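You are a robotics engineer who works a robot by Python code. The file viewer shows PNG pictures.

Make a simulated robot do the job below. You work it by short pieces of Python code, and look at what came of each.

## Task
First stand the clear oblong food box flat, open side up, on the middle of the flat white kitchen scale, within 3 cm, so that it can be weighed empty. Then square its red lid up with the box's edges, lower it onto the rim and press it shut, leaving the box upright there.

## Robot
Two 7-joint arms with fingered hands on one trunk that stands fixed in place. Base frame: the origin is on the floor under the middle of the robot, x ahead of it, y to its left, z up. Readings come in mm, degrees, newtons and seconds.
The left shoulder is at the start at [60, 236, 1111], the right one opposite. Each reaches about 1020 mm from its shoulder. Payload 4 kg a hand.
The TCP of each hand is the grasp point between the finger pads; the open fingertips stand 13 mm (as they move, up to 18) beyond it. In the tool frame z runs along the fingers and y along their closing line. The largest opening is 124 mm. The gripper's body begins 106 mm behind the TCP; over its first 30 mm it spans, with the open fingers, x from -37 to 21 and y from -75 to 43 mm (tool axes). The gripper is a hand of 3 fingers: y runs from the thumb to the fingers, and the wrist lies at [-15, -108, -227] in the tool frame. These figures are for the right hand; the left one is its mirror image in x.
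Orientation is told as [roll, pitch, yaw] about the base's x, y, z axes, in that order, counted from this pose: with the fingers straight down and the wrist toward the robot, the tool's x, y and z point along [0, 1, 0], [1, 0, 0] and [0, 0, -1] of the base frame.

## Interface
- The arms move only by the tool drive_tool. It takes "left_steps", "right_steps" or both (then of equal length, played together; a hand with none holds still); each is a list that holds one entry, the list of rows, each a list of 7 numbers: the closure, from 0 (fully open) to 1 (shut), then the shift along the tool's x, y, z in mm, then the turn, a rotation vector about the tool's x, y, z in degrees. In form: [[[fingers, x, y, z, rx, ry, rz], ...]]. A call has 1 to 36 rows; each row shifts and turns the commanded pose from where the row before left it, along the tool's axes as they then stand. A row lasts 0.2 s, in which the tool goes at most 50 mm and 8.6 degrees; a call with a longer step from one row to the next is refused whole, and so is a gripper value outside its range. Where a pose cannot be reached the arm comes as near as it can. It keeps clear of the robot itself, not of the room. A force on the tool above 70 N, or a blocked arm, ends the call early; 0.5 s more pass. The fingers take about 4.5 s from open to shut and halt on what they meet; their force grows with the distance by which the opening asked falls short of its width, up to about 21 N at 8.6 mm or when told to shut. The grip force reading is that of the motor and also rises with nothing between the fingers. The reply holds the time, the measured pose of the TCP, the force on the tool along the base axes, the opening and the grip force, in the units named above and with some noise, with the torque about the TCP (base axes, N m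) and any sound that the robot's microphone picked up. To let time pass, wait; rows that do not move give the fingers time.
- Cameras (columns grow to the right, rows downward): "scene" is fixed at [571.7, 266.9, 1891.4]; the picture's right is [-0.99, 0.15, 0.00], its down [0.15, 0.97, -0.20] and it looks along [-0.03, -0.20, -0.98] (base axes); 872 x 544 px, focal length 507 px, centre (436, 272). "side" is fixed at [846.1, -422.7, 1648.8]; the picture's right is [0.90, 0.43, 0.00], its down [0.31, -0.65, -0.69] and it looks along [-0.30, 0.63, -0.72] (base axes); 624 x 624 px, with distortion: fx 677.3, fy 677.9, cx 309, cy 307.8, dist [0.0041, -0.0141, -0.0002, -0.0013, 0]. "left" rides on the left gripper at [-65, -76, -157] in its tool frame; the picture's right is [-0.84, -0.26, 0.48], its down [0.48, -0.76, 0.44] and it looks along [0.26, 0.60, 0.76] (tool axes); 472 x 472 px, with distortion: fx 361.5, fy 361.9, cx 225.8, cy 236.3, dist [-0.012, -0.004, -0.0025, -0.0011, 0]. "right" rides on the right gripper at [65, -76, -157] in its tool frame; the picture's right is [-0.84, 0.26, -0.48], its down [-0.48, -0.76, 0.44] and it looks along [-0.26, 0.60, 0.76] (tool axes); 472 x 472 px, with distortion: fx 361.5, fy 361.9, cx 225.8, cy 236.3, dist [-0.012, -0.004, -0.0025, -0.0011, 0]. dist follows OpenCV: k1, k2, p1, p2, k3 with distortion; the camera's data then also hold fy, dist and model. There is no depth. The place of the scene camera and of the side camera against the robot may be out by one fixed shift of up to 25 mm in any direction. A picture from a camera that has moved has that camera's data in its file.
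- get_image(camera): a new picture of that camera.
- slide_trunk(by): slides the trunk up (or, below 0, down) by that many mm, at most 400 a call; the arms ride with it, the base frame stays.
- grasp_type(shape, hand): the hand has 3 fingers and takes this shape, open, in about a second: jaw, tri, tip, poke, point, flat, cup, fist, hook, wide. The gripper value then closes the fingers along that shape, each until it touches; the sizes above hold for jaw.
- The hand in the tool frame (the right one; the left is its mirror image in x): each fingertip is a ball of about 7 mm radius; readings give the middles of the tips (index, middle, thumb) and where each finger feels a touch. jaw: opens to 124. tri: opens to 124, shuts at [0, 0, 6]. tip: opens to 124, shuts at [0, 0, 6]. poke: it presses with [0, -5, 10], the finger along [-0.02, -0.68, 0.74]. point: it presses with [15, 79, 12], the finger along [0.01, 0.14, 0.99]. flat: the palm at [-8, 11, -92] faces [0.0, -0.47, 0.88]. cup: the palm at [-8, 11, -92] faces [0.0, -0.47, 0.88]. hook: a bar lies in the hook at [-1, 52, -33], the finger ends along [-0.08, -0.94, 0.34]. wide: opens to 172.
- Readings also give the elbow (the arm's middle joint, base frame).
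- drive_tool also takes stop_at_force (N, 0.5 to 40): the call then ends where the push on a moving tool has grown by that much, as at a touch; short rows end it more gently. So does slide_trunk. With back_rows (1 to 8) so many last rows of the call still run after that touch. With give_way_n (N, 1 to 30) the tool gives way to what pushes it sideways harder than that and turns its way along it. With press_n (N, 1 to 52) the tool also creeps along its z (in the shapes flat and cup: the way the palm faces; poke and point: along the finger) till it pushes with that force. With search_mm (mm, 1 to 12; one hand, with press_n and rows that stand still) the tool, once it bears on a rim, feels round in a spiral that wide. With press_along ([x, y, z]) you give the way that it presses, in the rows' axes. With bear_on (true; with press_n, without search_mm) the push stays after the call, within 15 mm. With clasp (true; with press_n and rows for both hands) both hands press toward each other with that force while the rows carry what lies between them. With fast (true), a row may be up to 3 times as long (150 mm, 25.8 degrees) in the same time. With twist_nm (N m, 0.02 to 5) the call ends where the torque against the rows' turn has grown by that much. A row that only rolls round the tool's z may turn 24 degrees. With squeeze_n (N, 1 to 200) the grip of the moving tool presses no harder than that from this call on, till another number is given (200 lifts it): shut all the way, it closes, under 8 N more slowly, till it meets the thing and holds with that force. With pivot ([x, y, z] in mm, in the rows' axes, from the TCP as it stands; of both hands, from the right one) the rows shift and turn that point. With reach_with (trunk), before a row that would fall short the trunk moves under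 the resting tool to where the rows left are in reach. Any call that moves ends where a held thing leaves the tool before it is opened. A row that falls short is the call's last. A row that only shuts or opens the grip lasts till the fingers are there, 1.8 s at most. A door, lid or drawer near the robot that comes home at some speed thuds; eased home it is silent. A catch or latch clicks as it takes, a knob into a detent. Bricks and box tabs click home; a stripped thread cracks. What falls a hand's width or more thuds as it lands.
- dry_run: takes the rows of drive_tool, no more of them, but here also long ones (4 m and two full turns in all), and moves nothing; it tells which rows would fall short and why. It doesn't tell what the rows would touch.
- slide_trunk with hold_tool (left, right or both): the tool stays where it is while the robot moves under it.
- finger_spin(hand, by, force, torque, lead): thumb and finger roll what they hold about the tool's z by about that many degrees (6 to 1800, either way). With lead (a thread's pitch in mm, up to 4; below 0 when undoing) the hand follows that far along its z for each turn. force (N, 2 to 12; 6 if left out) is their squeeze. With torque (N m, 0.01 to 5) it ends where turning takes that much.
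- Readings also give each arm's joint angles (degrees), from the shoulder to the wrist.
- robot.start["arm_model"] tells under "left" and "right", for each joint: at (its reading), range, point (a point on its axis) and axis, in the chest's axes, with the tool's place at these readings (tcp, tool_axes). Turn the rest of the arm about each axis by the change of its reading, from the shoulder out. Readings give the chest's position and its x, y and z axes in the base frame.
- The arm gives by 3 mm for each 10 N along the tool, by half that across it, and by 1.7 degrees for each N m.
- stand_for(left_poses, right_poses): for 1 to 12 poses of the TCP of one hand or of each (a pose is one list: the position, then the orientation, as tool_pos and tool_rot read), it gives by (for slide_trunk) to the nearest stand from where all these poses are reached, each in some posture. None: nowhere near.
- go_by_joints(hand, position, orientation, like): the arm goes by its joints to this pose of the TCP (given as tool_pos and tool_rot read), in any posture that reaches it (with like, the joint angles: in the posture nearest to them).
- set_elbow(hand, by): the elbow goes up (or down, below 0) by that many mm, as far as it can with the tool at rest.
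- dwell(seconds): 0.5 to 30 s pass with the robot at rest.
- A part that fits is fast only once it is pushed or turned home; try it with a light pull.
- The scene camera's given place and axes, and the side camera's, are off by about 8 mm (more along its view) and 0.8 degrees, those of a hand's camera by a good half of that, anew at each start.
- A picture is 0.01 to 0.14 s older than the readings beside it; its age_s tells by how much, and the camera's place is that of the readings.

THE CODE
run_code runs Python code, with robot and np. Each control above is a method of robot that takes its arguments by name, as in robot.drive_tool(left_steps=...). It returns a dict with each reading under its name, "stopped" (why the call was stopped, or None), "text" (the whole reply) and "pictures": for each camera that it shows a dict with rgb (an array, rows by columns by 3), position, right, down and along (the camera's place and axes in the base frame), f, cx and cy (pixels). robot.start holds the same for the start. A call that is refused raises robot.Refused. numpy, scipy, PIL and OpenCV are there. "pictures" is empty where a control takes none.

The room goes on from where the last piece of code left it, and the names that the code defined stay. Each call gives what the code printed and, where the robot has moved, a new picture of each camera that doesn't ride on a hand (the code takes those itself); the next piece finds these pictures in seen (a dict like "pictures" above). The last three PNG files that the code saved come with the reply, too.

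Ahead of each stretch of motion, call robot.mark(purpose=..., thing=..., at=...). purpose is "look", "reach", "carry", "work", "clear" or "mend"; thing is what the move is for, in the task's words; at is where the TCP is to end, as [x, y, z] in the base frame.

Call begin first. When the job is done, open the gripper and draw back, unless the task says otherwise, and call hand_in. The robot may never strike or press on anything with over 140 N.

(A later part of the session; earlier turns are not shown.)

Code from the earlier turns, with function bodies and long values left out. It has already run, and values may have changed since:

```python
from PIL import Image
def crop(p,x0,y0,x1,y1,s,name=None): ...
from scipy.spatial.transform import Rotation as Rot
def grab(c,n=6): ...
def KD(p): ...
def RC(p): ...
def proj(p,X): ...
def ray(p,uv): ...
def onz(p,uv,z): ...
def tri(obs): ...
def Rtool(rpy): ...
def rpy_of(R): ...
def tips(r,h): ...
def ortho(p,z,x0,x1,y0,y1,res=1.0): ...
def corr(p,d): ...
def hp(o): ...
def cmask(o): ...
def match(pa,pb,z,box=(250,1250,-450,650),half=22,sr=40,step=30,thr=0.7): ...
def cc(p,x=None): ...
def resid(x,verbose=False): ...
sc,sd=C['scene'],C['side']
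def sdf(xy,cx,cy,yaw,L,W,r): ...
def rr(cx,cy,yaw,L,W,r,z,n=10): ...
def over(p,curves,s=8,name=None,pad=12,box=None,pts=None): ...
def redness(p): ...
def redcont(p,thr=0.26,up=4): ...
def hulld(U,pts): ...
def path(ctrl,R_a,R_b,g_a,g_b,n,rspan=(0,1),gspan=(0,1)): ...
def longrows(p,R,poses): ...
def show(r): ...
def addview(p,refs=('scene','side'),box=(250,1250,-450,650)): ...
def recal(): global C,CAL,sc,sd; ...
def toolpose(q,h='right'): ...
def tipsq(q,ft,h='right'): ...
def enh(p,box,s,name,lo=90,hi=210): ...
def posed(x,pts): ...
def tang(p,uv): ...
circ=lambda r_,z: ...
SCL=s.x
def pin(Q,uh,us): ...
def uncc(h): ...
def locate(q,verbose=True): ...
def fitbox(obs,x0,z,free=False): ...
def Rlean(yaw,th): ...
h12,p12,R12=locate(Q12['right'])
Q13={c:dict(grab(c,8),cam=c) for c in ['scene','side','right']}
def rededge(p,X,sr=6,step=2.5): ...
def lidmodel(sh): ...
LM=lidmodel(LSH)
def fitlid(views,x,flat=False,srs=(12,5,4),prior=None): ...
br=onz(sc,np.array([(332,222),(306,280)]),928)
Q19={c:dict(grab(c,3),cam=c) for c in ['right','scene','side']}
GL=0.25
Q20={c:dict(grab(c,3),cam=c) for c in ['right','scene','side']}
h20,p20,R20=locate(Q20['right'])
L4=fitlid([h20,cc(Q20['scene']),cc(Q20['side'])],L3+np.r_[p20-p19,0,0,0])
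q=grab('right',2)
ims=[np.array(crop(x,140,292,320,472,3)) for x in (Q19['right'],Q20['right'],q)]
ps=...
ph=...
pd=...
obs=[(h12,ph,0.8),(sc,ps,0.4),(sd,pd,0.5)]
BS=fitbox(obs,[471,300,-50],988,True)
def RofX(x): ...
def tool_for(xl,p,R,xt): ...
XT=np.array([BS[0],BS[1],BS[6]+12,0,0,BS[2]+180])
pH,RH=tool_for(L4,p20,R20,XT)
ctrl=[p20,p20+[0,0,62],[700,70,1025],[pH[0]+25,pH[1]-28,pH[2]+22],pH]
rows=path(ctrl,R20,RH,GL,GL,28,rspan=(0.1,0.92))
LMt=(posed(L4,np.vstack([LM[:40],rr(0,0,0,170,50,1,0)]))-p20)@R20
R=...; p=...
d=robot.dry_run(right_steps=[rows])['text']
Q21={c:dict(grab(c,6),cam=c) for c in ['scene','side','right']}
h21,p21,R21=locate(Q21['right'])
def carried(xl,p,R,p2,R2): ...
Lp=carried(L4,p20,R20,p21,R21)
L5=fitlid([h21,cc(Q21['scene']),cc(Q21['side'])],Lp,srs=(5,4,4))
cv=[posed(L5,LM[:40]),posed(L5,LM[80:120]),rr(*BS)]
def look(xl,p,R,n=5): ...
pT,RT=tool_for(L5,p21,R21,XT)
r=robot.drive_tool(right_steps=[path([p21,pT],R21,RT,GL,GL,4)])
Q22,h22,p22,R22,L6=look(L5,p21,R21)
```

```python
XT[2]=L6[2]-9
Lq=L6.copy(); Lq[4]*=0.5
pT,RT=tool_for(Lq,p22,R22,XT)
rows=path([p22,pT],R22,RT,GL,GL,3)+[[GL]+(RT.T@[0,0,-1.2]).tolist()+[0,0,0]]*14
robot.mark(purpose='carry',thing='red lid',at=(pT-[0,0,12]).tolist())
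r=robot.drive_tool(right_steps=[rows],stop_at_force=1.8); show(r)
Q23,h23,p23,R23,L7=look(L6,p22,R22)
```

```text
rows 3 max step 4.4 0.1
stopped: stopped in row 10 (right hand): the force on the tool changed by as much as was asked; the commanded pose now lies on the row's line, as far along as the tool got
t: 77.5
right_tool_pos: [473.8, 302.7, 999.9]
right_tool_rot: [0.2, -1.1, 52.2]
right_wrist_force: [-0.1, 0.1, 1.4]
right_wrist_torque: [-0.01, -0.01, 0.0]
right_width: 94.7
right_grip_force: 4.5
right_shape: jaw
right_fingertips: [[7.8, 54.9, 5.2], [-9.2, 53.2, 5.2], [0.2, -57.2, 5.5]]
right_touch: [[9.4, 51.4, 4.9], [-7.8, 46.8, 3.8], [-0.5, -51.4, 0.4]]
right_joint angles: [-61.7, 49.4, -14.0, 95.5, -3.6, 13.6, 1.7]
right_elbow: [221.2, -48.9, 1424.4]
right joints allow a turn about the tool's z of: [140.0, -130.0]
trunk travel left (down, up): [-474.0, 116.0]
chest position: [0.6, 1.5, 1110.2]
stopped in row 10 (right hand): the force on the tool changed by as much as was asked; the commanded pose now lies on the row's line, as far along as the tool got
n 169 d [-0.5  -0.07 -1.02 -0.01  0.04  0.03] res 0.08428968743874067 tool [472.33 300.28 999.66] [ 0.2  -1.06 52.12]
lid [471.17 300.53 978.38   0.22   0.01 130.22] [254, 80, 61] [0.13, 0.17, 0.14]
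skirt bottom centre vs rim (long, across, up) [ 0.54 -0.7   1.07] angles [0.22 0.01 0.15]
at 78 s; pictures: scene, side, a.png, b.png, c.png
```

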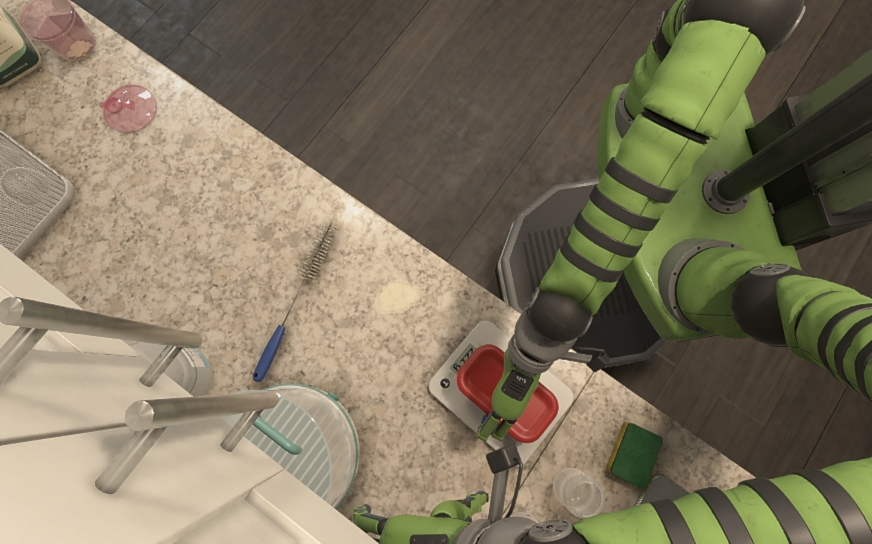

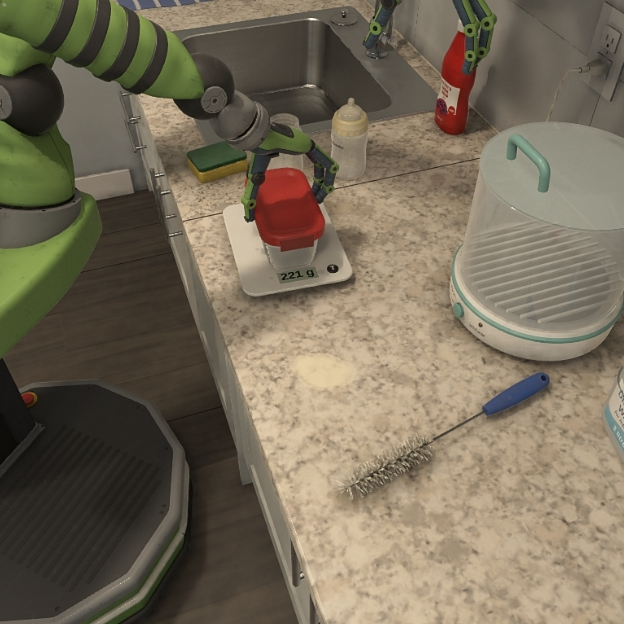

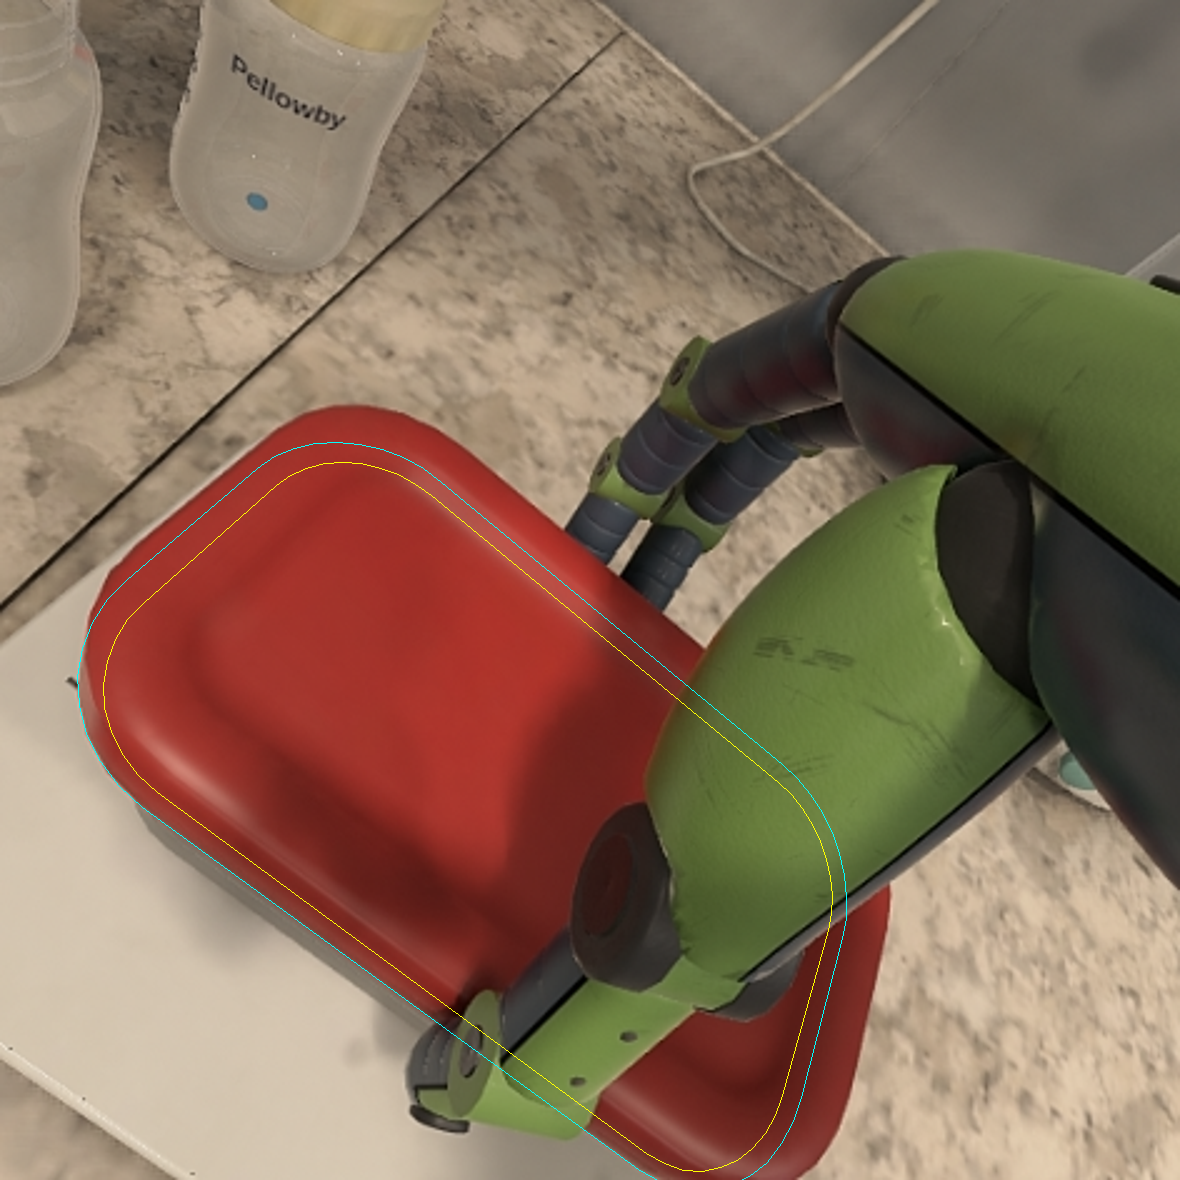

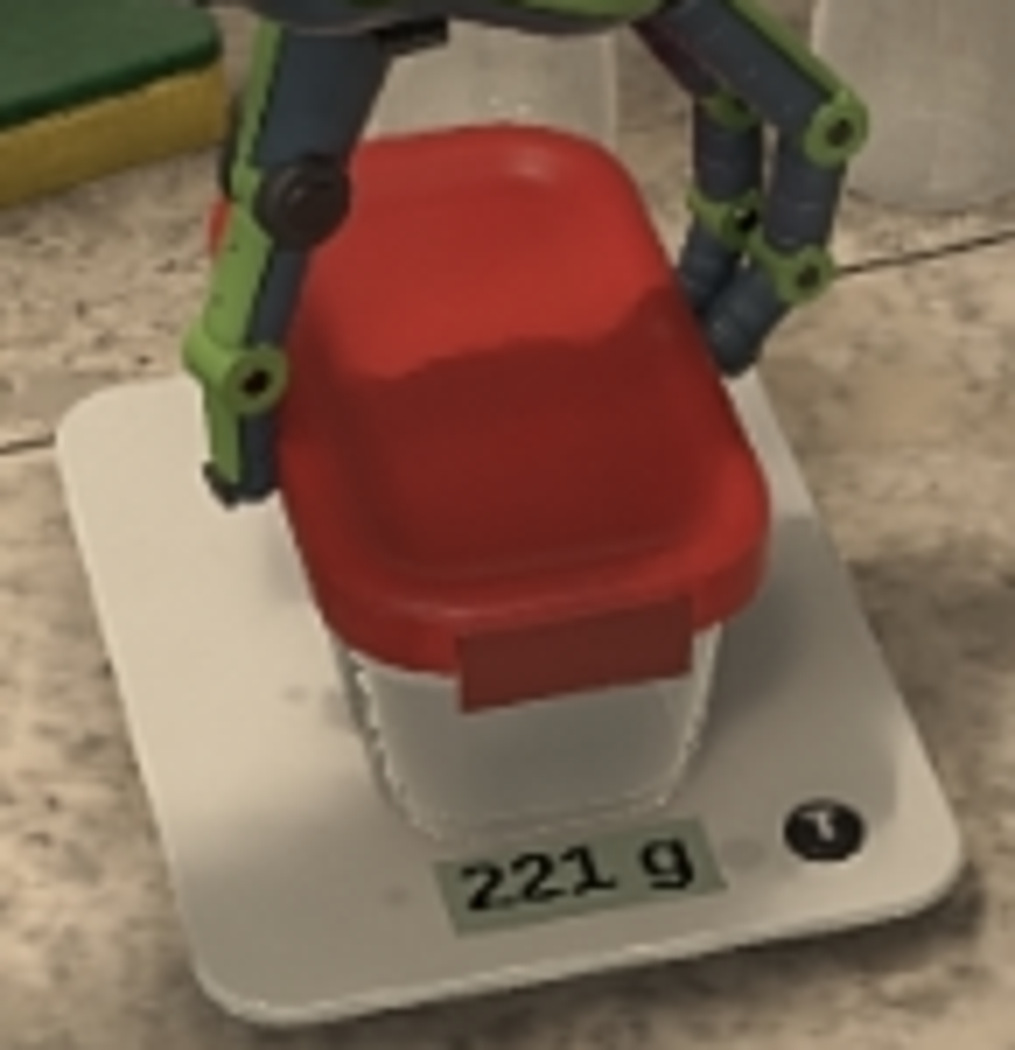

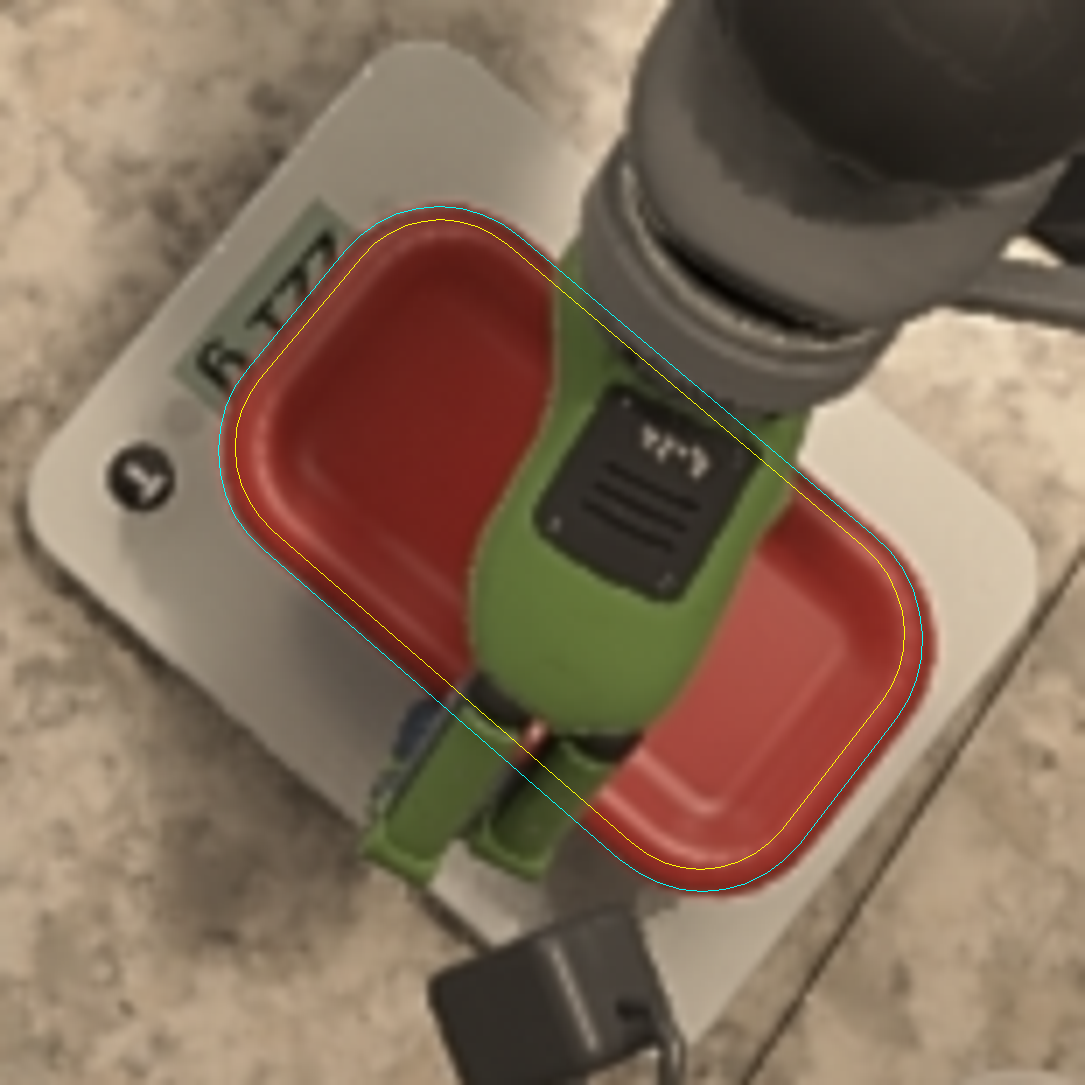

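```python
RP=Rtool([0,0,48]); pP=np.array([L7[0],L7[1],1029.])-RP@[0,-2,0]
robot.mark(purpose='reach',thing='red lid',at=pP.tolist())
r=robot.drive_tool(right_steps=[[[0.08,0,0,0,0,0,0]]],squeeze_n=200); print(r['right_width'],r.get('right_touch'),r['stopped'])
assert r['right_width']>105
r=robot.drive_tool(right_steps=[path([p23,pP],R23,RP,0.08,0.08,4)]); print(r['right_tool_pos'],r['stopped'])
assert r['right_tool_pos'][2]>1025
r=robot.drive_tool(right_steps=[[[1,0,0,0,0,0,0]]*3]); show(r); r24=r
Q24,h24,p24,R24,L8=look(L7,None,None)
```

```text
113.5 None None
rows 4 max step 10.1 1.5
[473.9, 301.4, 1029.0] None
stopped: None
t: 84.6
right_tool_pos: [473.8, 301.8, 1029.1]
right_tool_rot: [-0.3, -0.2, 48.2]
right_wrist_force: [0.3, 0.6, -0.8]
right_mean force: [-0.01, -0.07, -0.11]
right_wrist_torque: [0.03, 0.0, 0.03]
right_width: 0.0
right_grip_force: 2.5
right_shape: jaw
right_fingertips: [[7.1, 3.0, 4.5], [-9.6, 2.2, 4.8], [-0.4, -7.1, 7.1]]
right_joint angles: [-66.1, 48.4, -18.6, 93.1, -2.9, 18.8, 6.2]
right_elbow: [202.1, -43.8, 1430.1]
right joints allow a turn about the tool's z of: [130.0, -130.0]
trunk travel left (down, up): [-474.0, 116.0]
chest position: [0.5, 1.5, 1110.2]
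n 303 d [-0.96  1.23 -0.71  0.03  0.04  0.07] res 0.0711443458716019 tool [ 473.05  301.06 1029.08] [-0.16 -0.19 48.09]
lid [471.47 299.04 969.86   0.34  -0.09 130.41] [287, 84, 74] [0.12, 0.19, 0.17]
skirt bottom centre vs rim (long, across, up) [-0.81  0.02 -7.45] angles [ 0.34 -0.09  0.34]
at 85 s; pictures: scene, side, a.png, b.png, c.png
```

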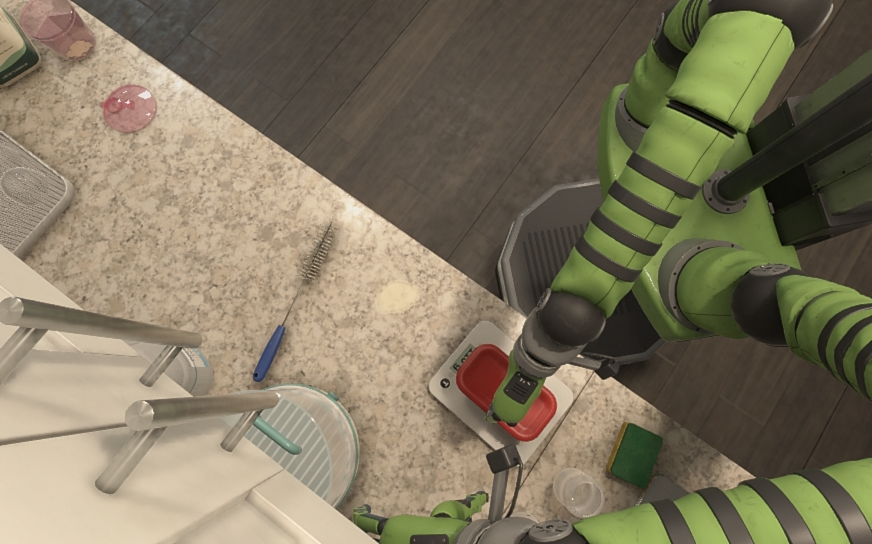

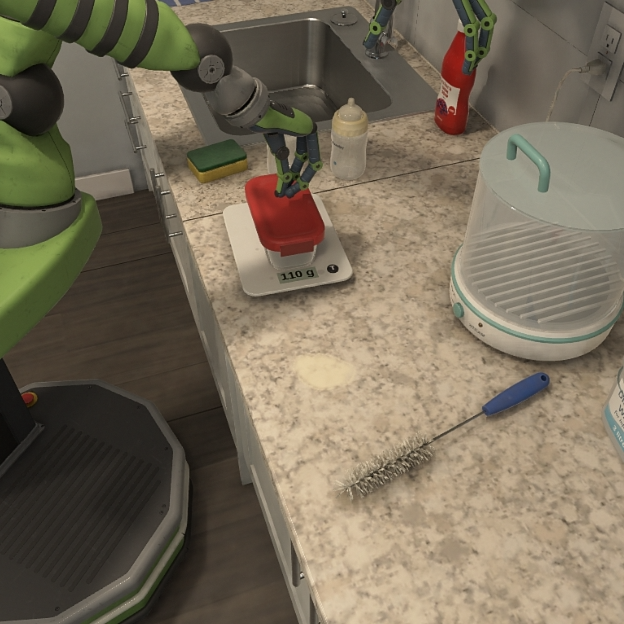

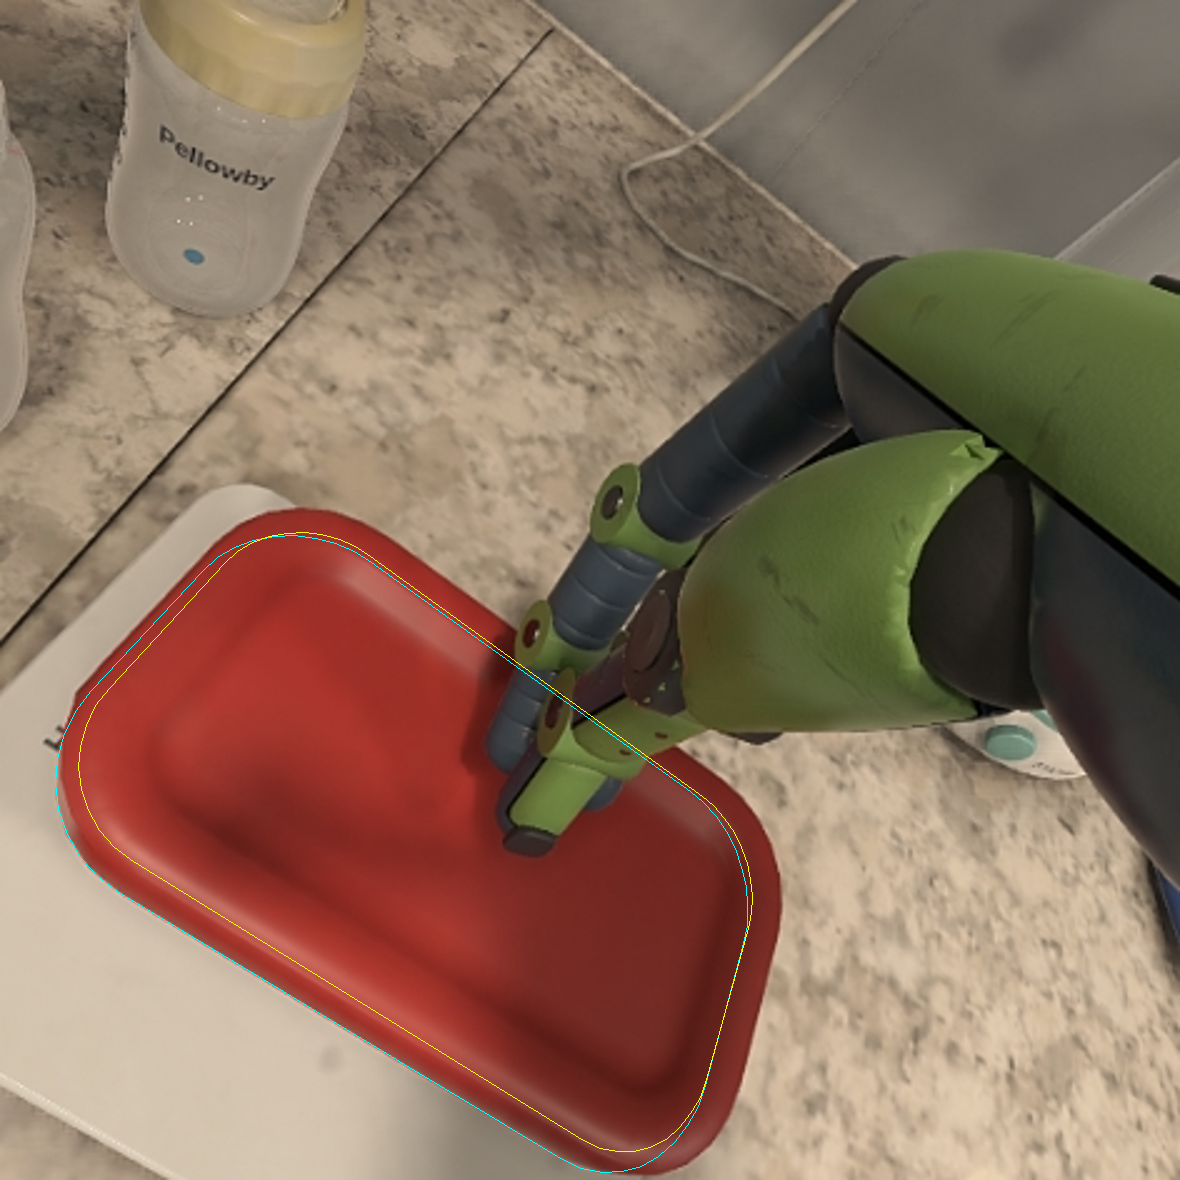

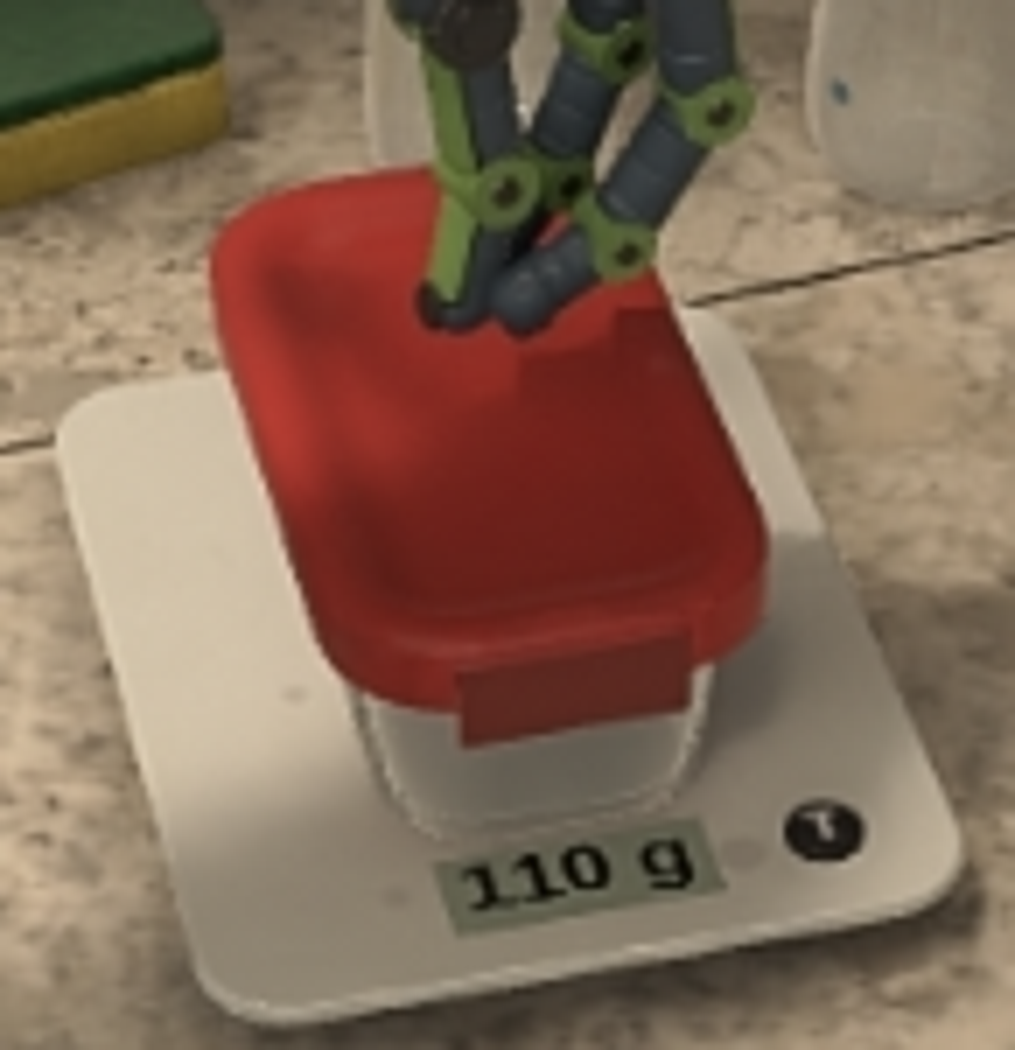

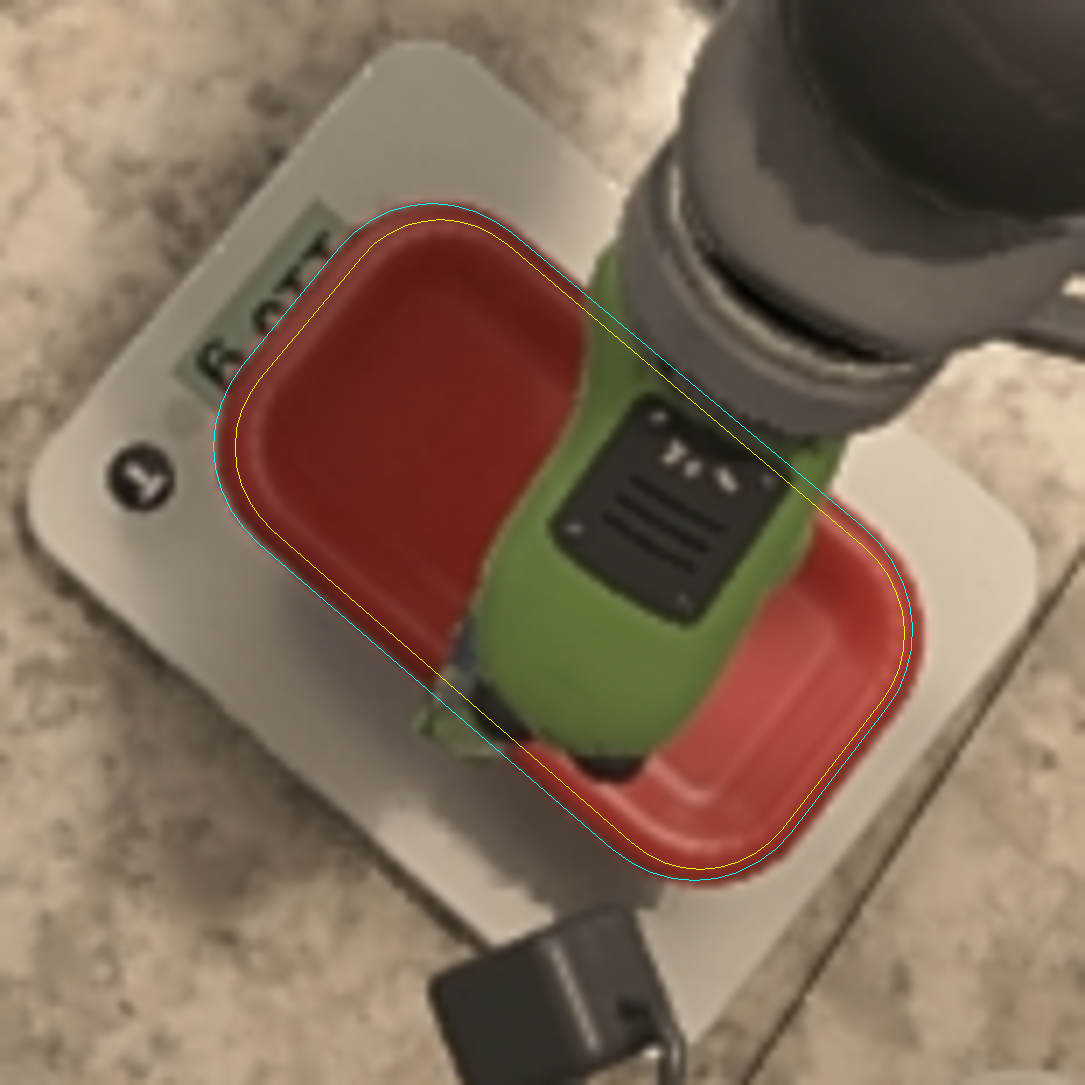

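```python
pC=np.array([L8[0],L8[1],1013.])-R24@[0,-4.5,0]
robot.mark(purpose='work',thing='red lid',at=[float(pC[0]),float(pC[1]),1003.])
rows=path([p24,pC],R24,R24,1,1,4)+[[1,0,0,1.8,0,0,0]]*8
r=robot.drive_tool(right_steps=[rows],stop_at_force=4); show(r)
r=robot.drive_tool(right_steps=[[[1,0,0,0,0,0,0]]*8],press_n=28); show(r)
Q25,h25,p25,R25,L9=look(L8,None,None,3)
```

```text
rows 4 max step 5.6 0.0
stopped: stopped in row 11 (right hand): the force on the tool changed by as much as was asked; the commanded pose now lies on the row's line, as far along as the tool got
t: 87.4
right_tool_pos: [474.9, 306.3, 1005.9]
right_tool_rot: [-0.3, -0.1, 48.2]
right_wrist_force: [-0.5, 0.0, 1.9]
right_wrist_torque: [-0.03, -0.03, 0.03]
right_width: 0.0
right_grip_force: 21.1
right_shape: jaw
right_fingertips: [[7.8, 2.6, 4.3], [-9.6, 2.2, 4.8], [-0.9, -3.7, 5.9]]
right_joint angles: [-65.7, 50.3, -18.3, 93.8, -2.8, 16.3, 6.3]
right_elbow: [206.6, -36.8, 1421.5]
right joints allow a turn about the tool's z of: [130.0, -130.0]
trunk travel left (down, up): [-474.0, 116.0]
chest position: [0.5, 1.5, 1110.2]
stopped in row 11 (right hand): the force on the tool changed by as much as was asked; the commanded pose now lies on the row's line, as far along as the tool got
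stopped: None
t: 89.7
right_tool_pos: [475.4, 305.2, 1002.9]
right_tool_rot: [0.1, -0.8, 48.2]
right_wrist_force: [-3.4, -1.1, 26.6]
right_mean force: [-2.33, -1.18, 21.61]
right_wrist_torque: [-0.1, 0.09, -0.02]
right_width: 0.0
right_grip_force: 21.5
right_shape: jaw
right_fingertips: [[6.9, 0.5, 4.0], [-10.0, 3.0, 4.0], [-2.3, -4.0, 6.6]]
right_joint angles: [-65.4, 50.7, -18.1, 93.8, -2.8, 15.3, 6.4]
right_elbow: [209.5, -34.5, 1421.2]
right joints allow a turn about the tool's z of: [130.0, -130.0]
trunk travel left (down, up): [-474.0, 116.0]
chest position: [0.2, 0.3, 1112.0]
heard: snap
n 228 d [-0.45 -0.56 -0.79 -0.02  0.09 -0.04] res 0.07205309103896695 tool [ 473.77  304.79 1003.56] [-0.01 -0.69 48.11]
lid [473.9  301.39 968.53   0.18  -0.07 130.49] [294, 81, 73] [0.11, 0.2, 0.17]
skirt bottom centre vs rim (long, across, up) [-0.58 -3.33 -8.78] angles [ 0.18 -0.07  0.43]
at 90 s; pictures: scene, side, a.png, b.png, c.png
```

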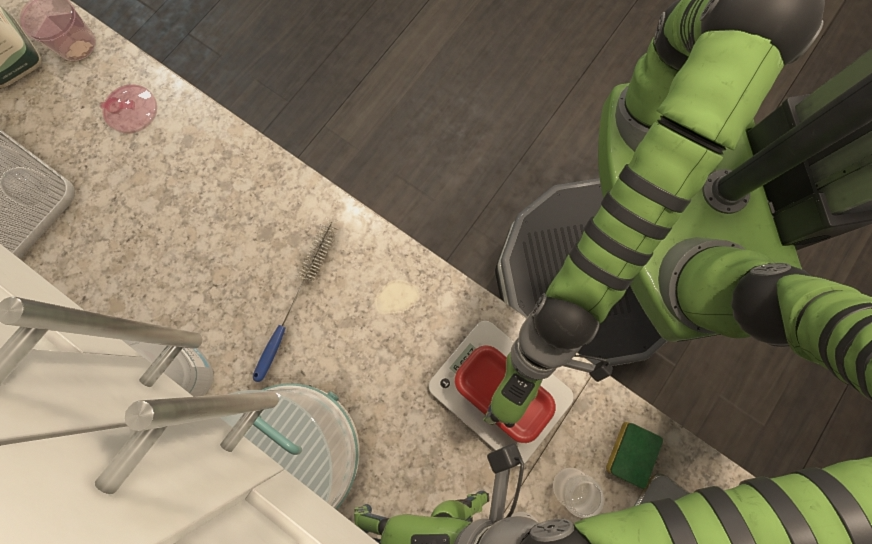

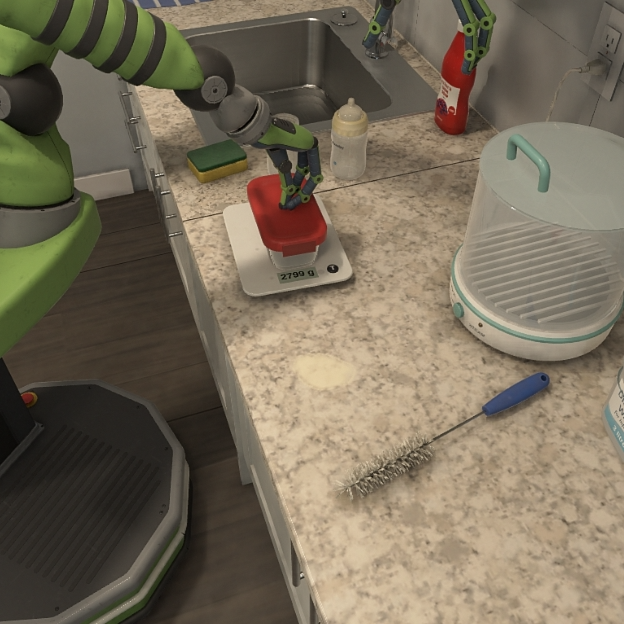

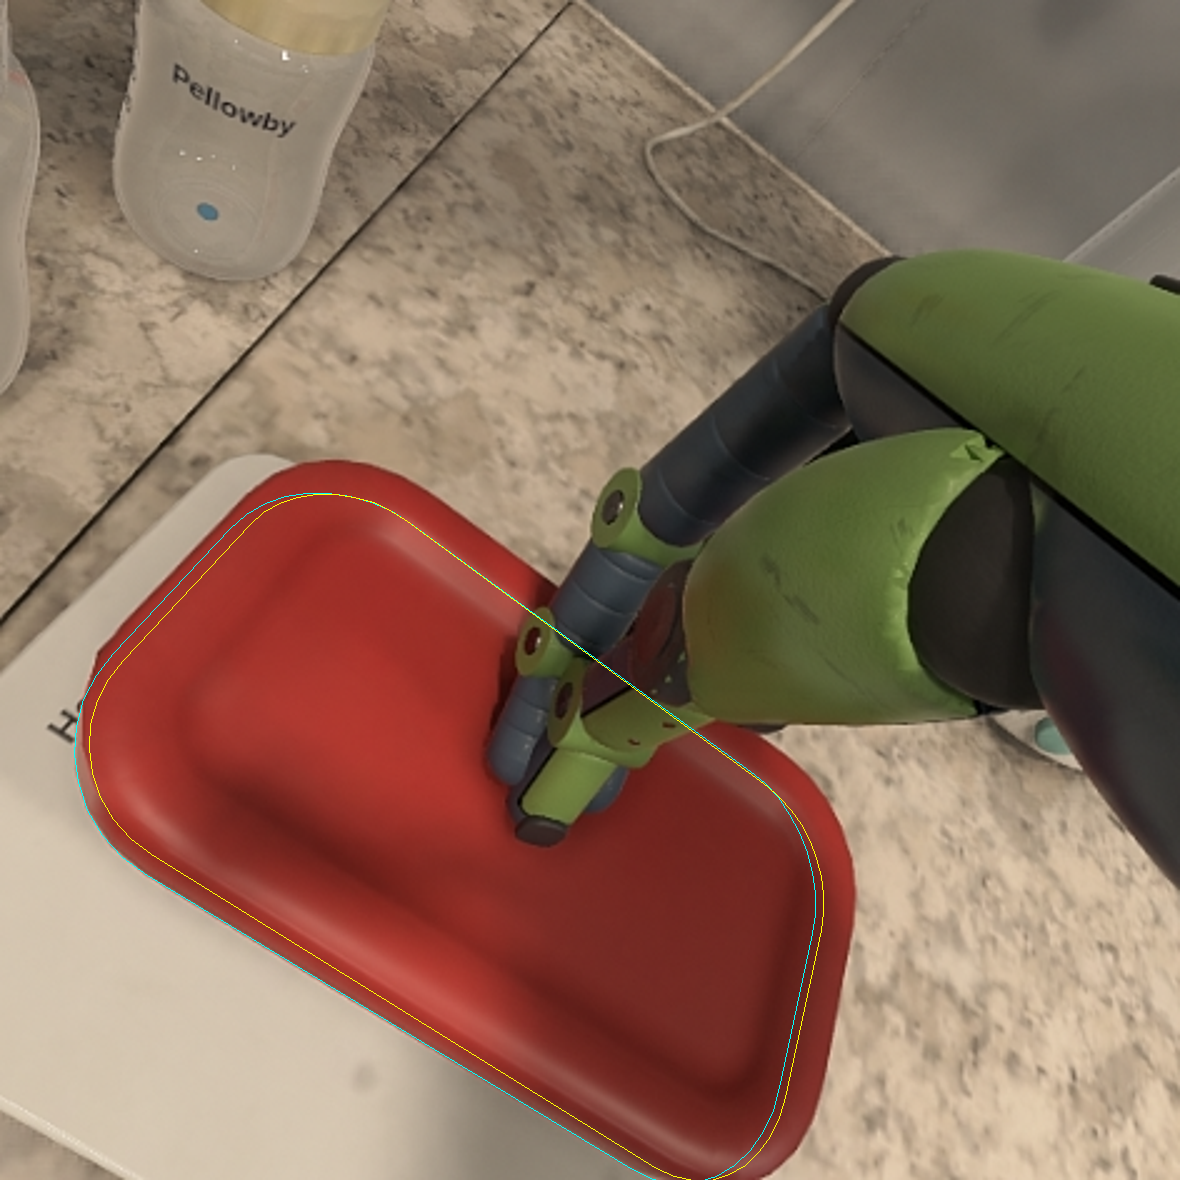

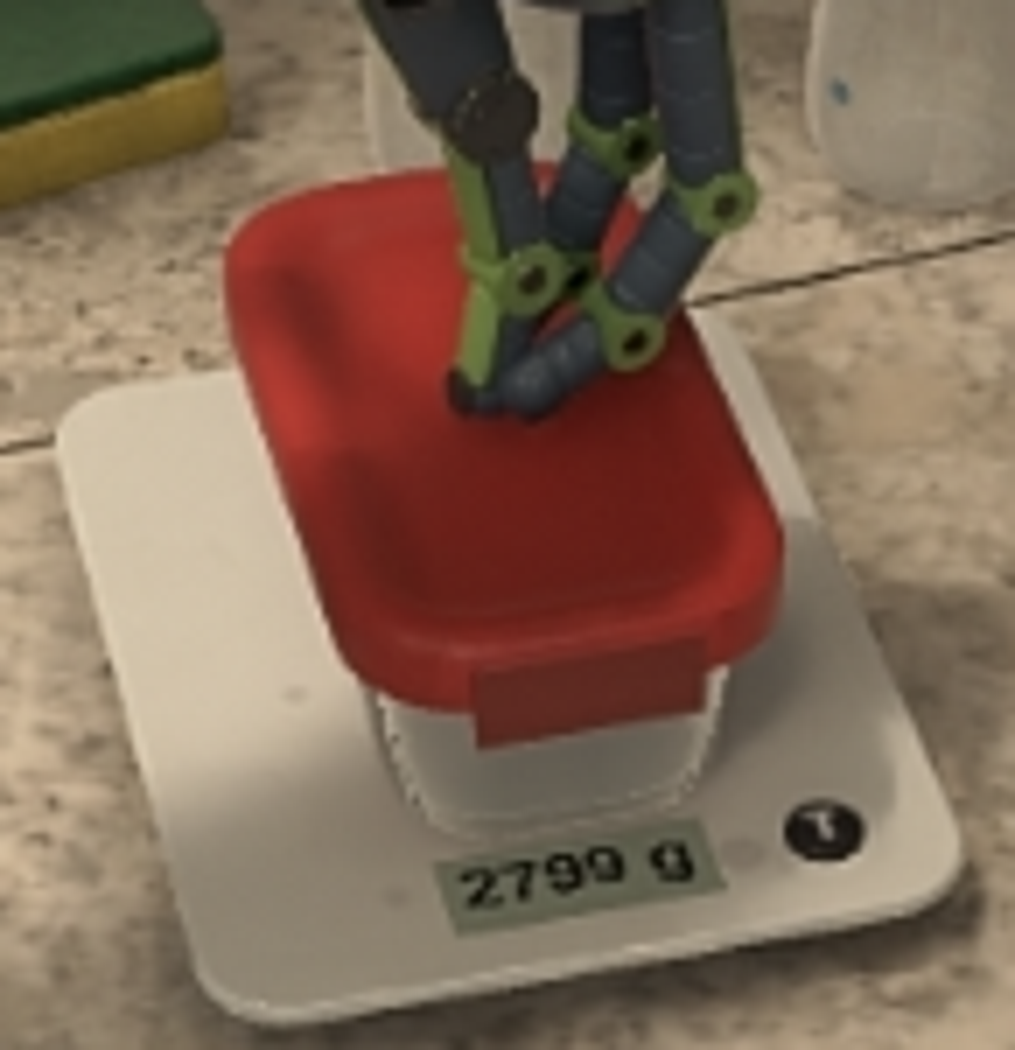

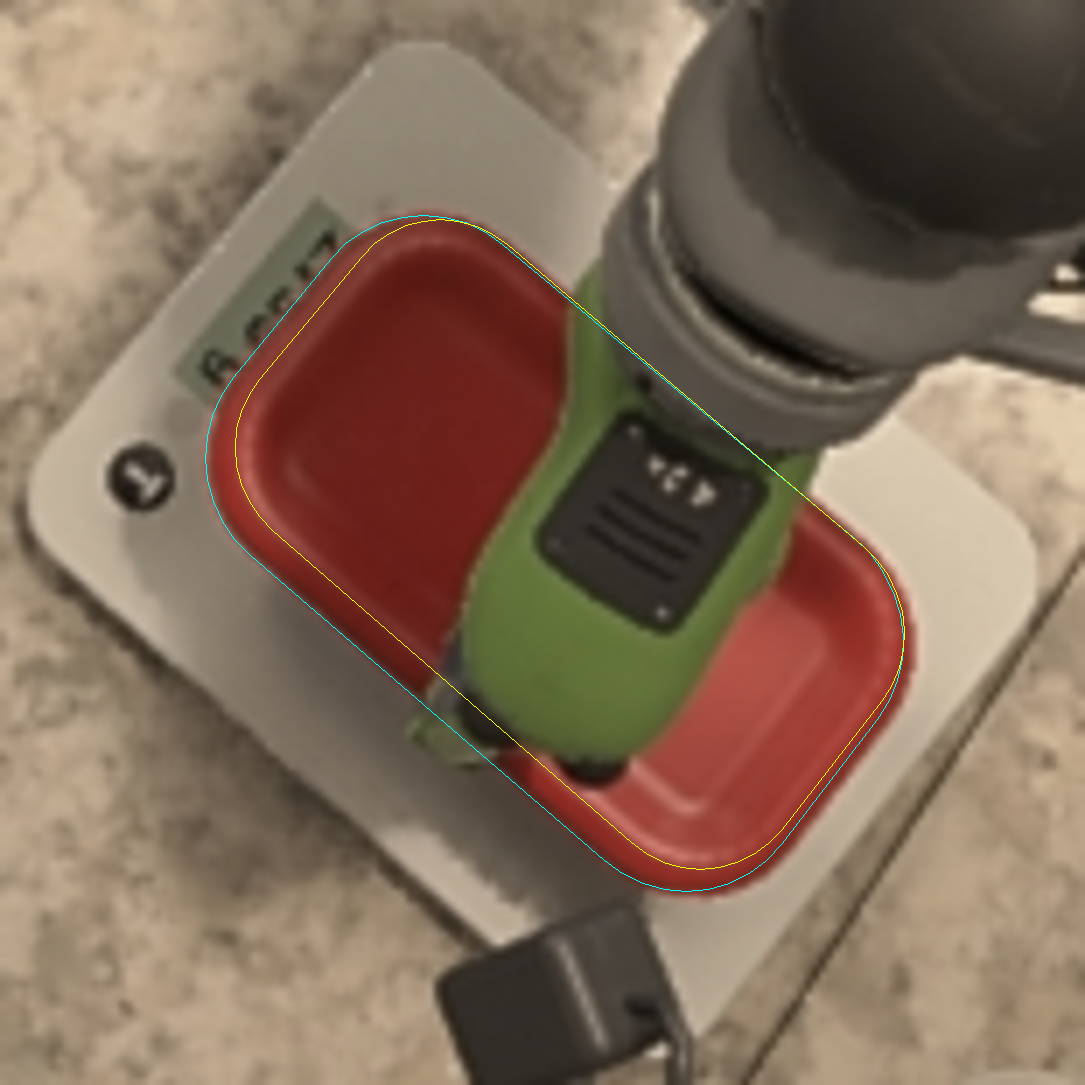

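```python
robot.mark(purpose='work',thing='red lid',at=[474.,305.,1003.])
r=robot.drive_tool(right_steps=[[[1,0,0,0,0,0,0]]*6],press_n=41); show(r)
Q26,h26,p26,R26,L10=look(L9,None,None,2)
import os; os.remove('a.png'); os.remove('c.png')
```

```text
stopped: None
t: 91.0
right_tool_pos: [476.6, 307.2, 1004.3]
right_tool_rot: [0.1, -0.8, 48.2]
right_wrist_force: [-5.1, -4.7, 40.9]
right_mean force: [-3.37, -3.93, 37.18]
right_wrist_torque: [-0.32, 0.21, 0.01]
right_width: 0.0
right_grip_force: 21.2
right_shape: jaw
right_fingertips: [[8.0, 0.0, 4.0], [-10.2, 3.4, 4.0], [-1.8, -4.6, 5.6]]
right_touch: [-, -, [0.7, -6.9, 8.8]]
right_joint angles: [-65.4, 50.9, -18.1, 93.6, -2.8, 15.3, 6.4]
right_elbow: [211.9, -33.3, 1420.9]
right joints allow a turn about the tool's z of: [140.0, -130.0]
trunk travel left (down, up): [-474.0, 116.0]
chest position: [-0.5, 0.2, 1110.2]
n 228 d [-0.44 -0.5  -0.82 -0.01  0.1  -0.04] res 0.07591115644220281 tool [ 474.08  305.34 1003.36] [-0.03 -0.75 48.12]
lid [474.11 301.59 968.48   0.17  -0.05 130.52] [293, 83, 75] [0.13, 0.19, 0.16]
skirt bottom centre vs rim (long, across, up) [-0.55 -3.62 -8.83] angles [ 0.17 -0.05  0.45]
at 91 s; pictures: scene, side, b.png
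```

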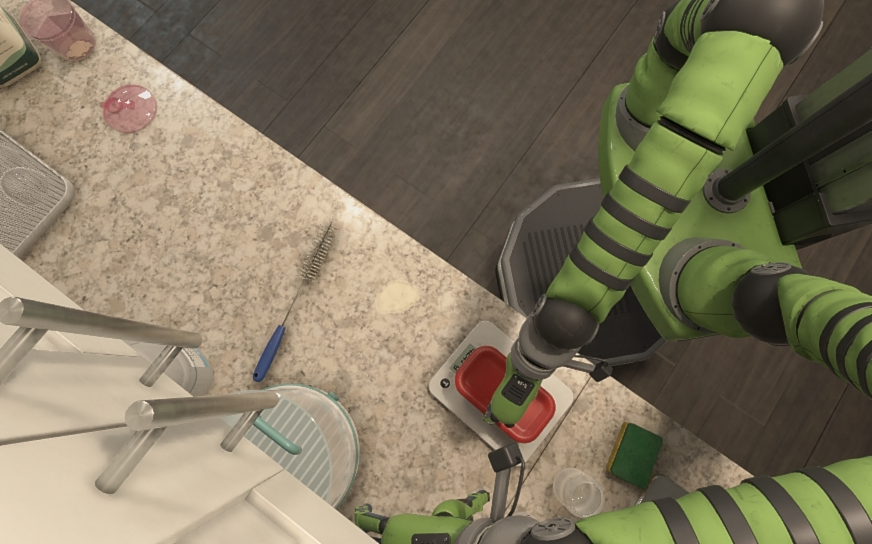

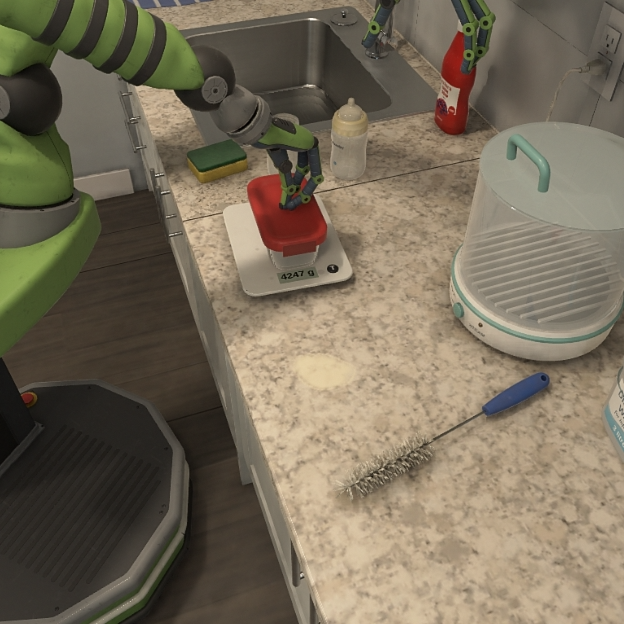

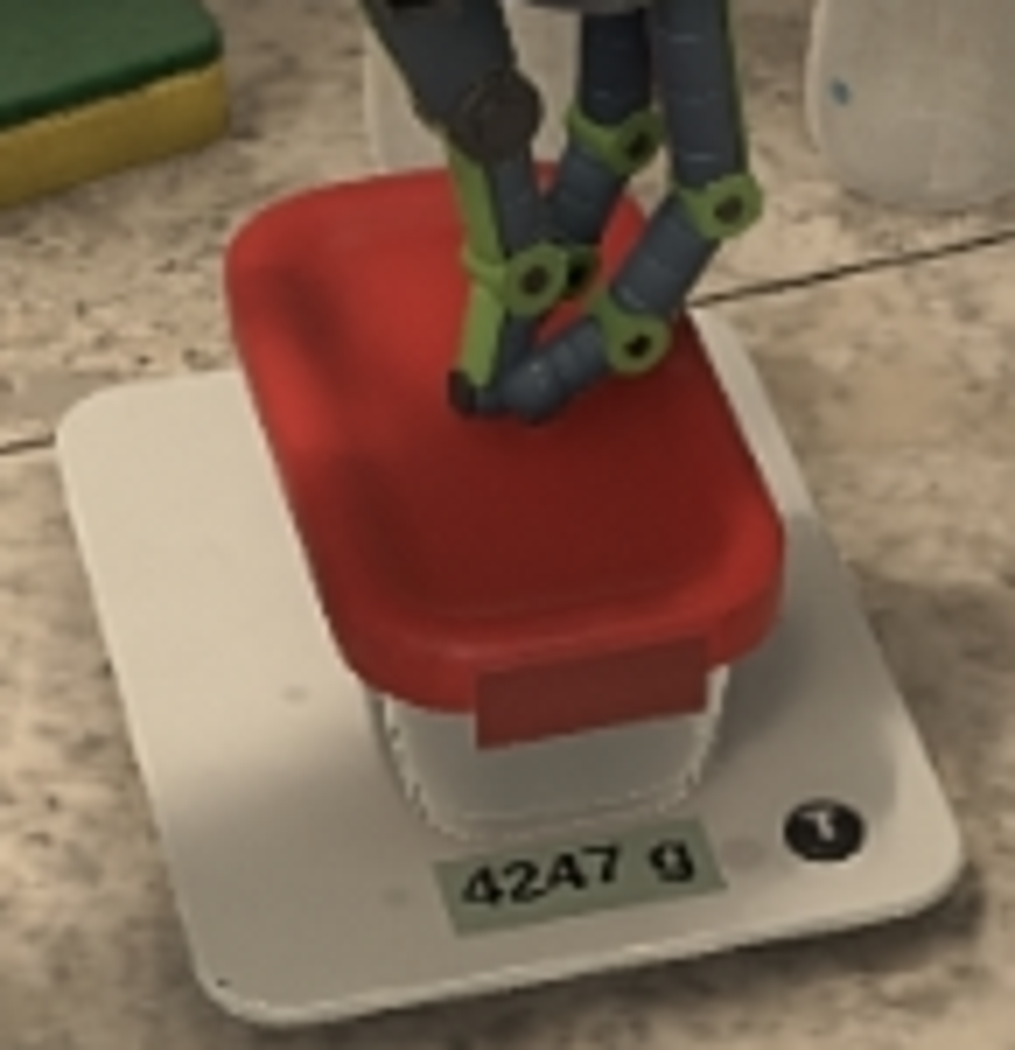

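```python
robot.mark(purpose='clear',thing='red lid',at=[474.,304.,1026.])
r=robot.drive_tool(right_steps=[[[g,0,0,-d,0,0,0] for g,d in zip((1,1,1,1,1,0.9),(3,5,7,8,7,4))]]); show(r)
Q27,h27,p27,R27,L11=look(L10,None,None,4)
os.remove('a.png'); os.remove('c.png')
```

```text
stopped: None
t: 93.5
right_tool_pos: [476.0, 304.0, 1014.9]
right_tool_rot: [-0.2, -0.3, 48.2]
right_wrist_force: [-0.2, 0.4, 0.6]
right_wrist_torque: [0.02, 0.0, 0.02]
right_width: 13.1
right_grip_force: 0.1
right_shape: jaw
right_fingertips: [[8.0, 13.6, 4.7], [-9.4, 12.7, 4.7], [0.7, -14.0, 8.0]]
right_joint angles: [-65.7, 49.6, -18.3, 93.5, -3.1, 17.2, 6.4]
right_elbow: [205.7, -38.9, 1428.0]
right joints allow a turn about the tool's z of: [130.0, -130.0]
trunk travel left (down, up): [-474.0, 116.0]
chest position: [1.9, 1.3, 1109.8]
n 257 d [-0.51  0.08 -0.24  0.03  0.1  -0.01] res 0.08505639280701871 tool [ 474.17  302.29 1014.95] [-0.17 -0.2  48.1 ]
lid [474.83 301.01 968.62   0.23  -0.08 130.54] [288, 79, 73] [0.13, 0.2, 0.16]
skirt bottom centre vs rim (long, across, up) [-1.47 -3.8  -8.69] angles [ 0.23 -0.08  0.47]
at 93 s; pictures: scene, side, b.png
```

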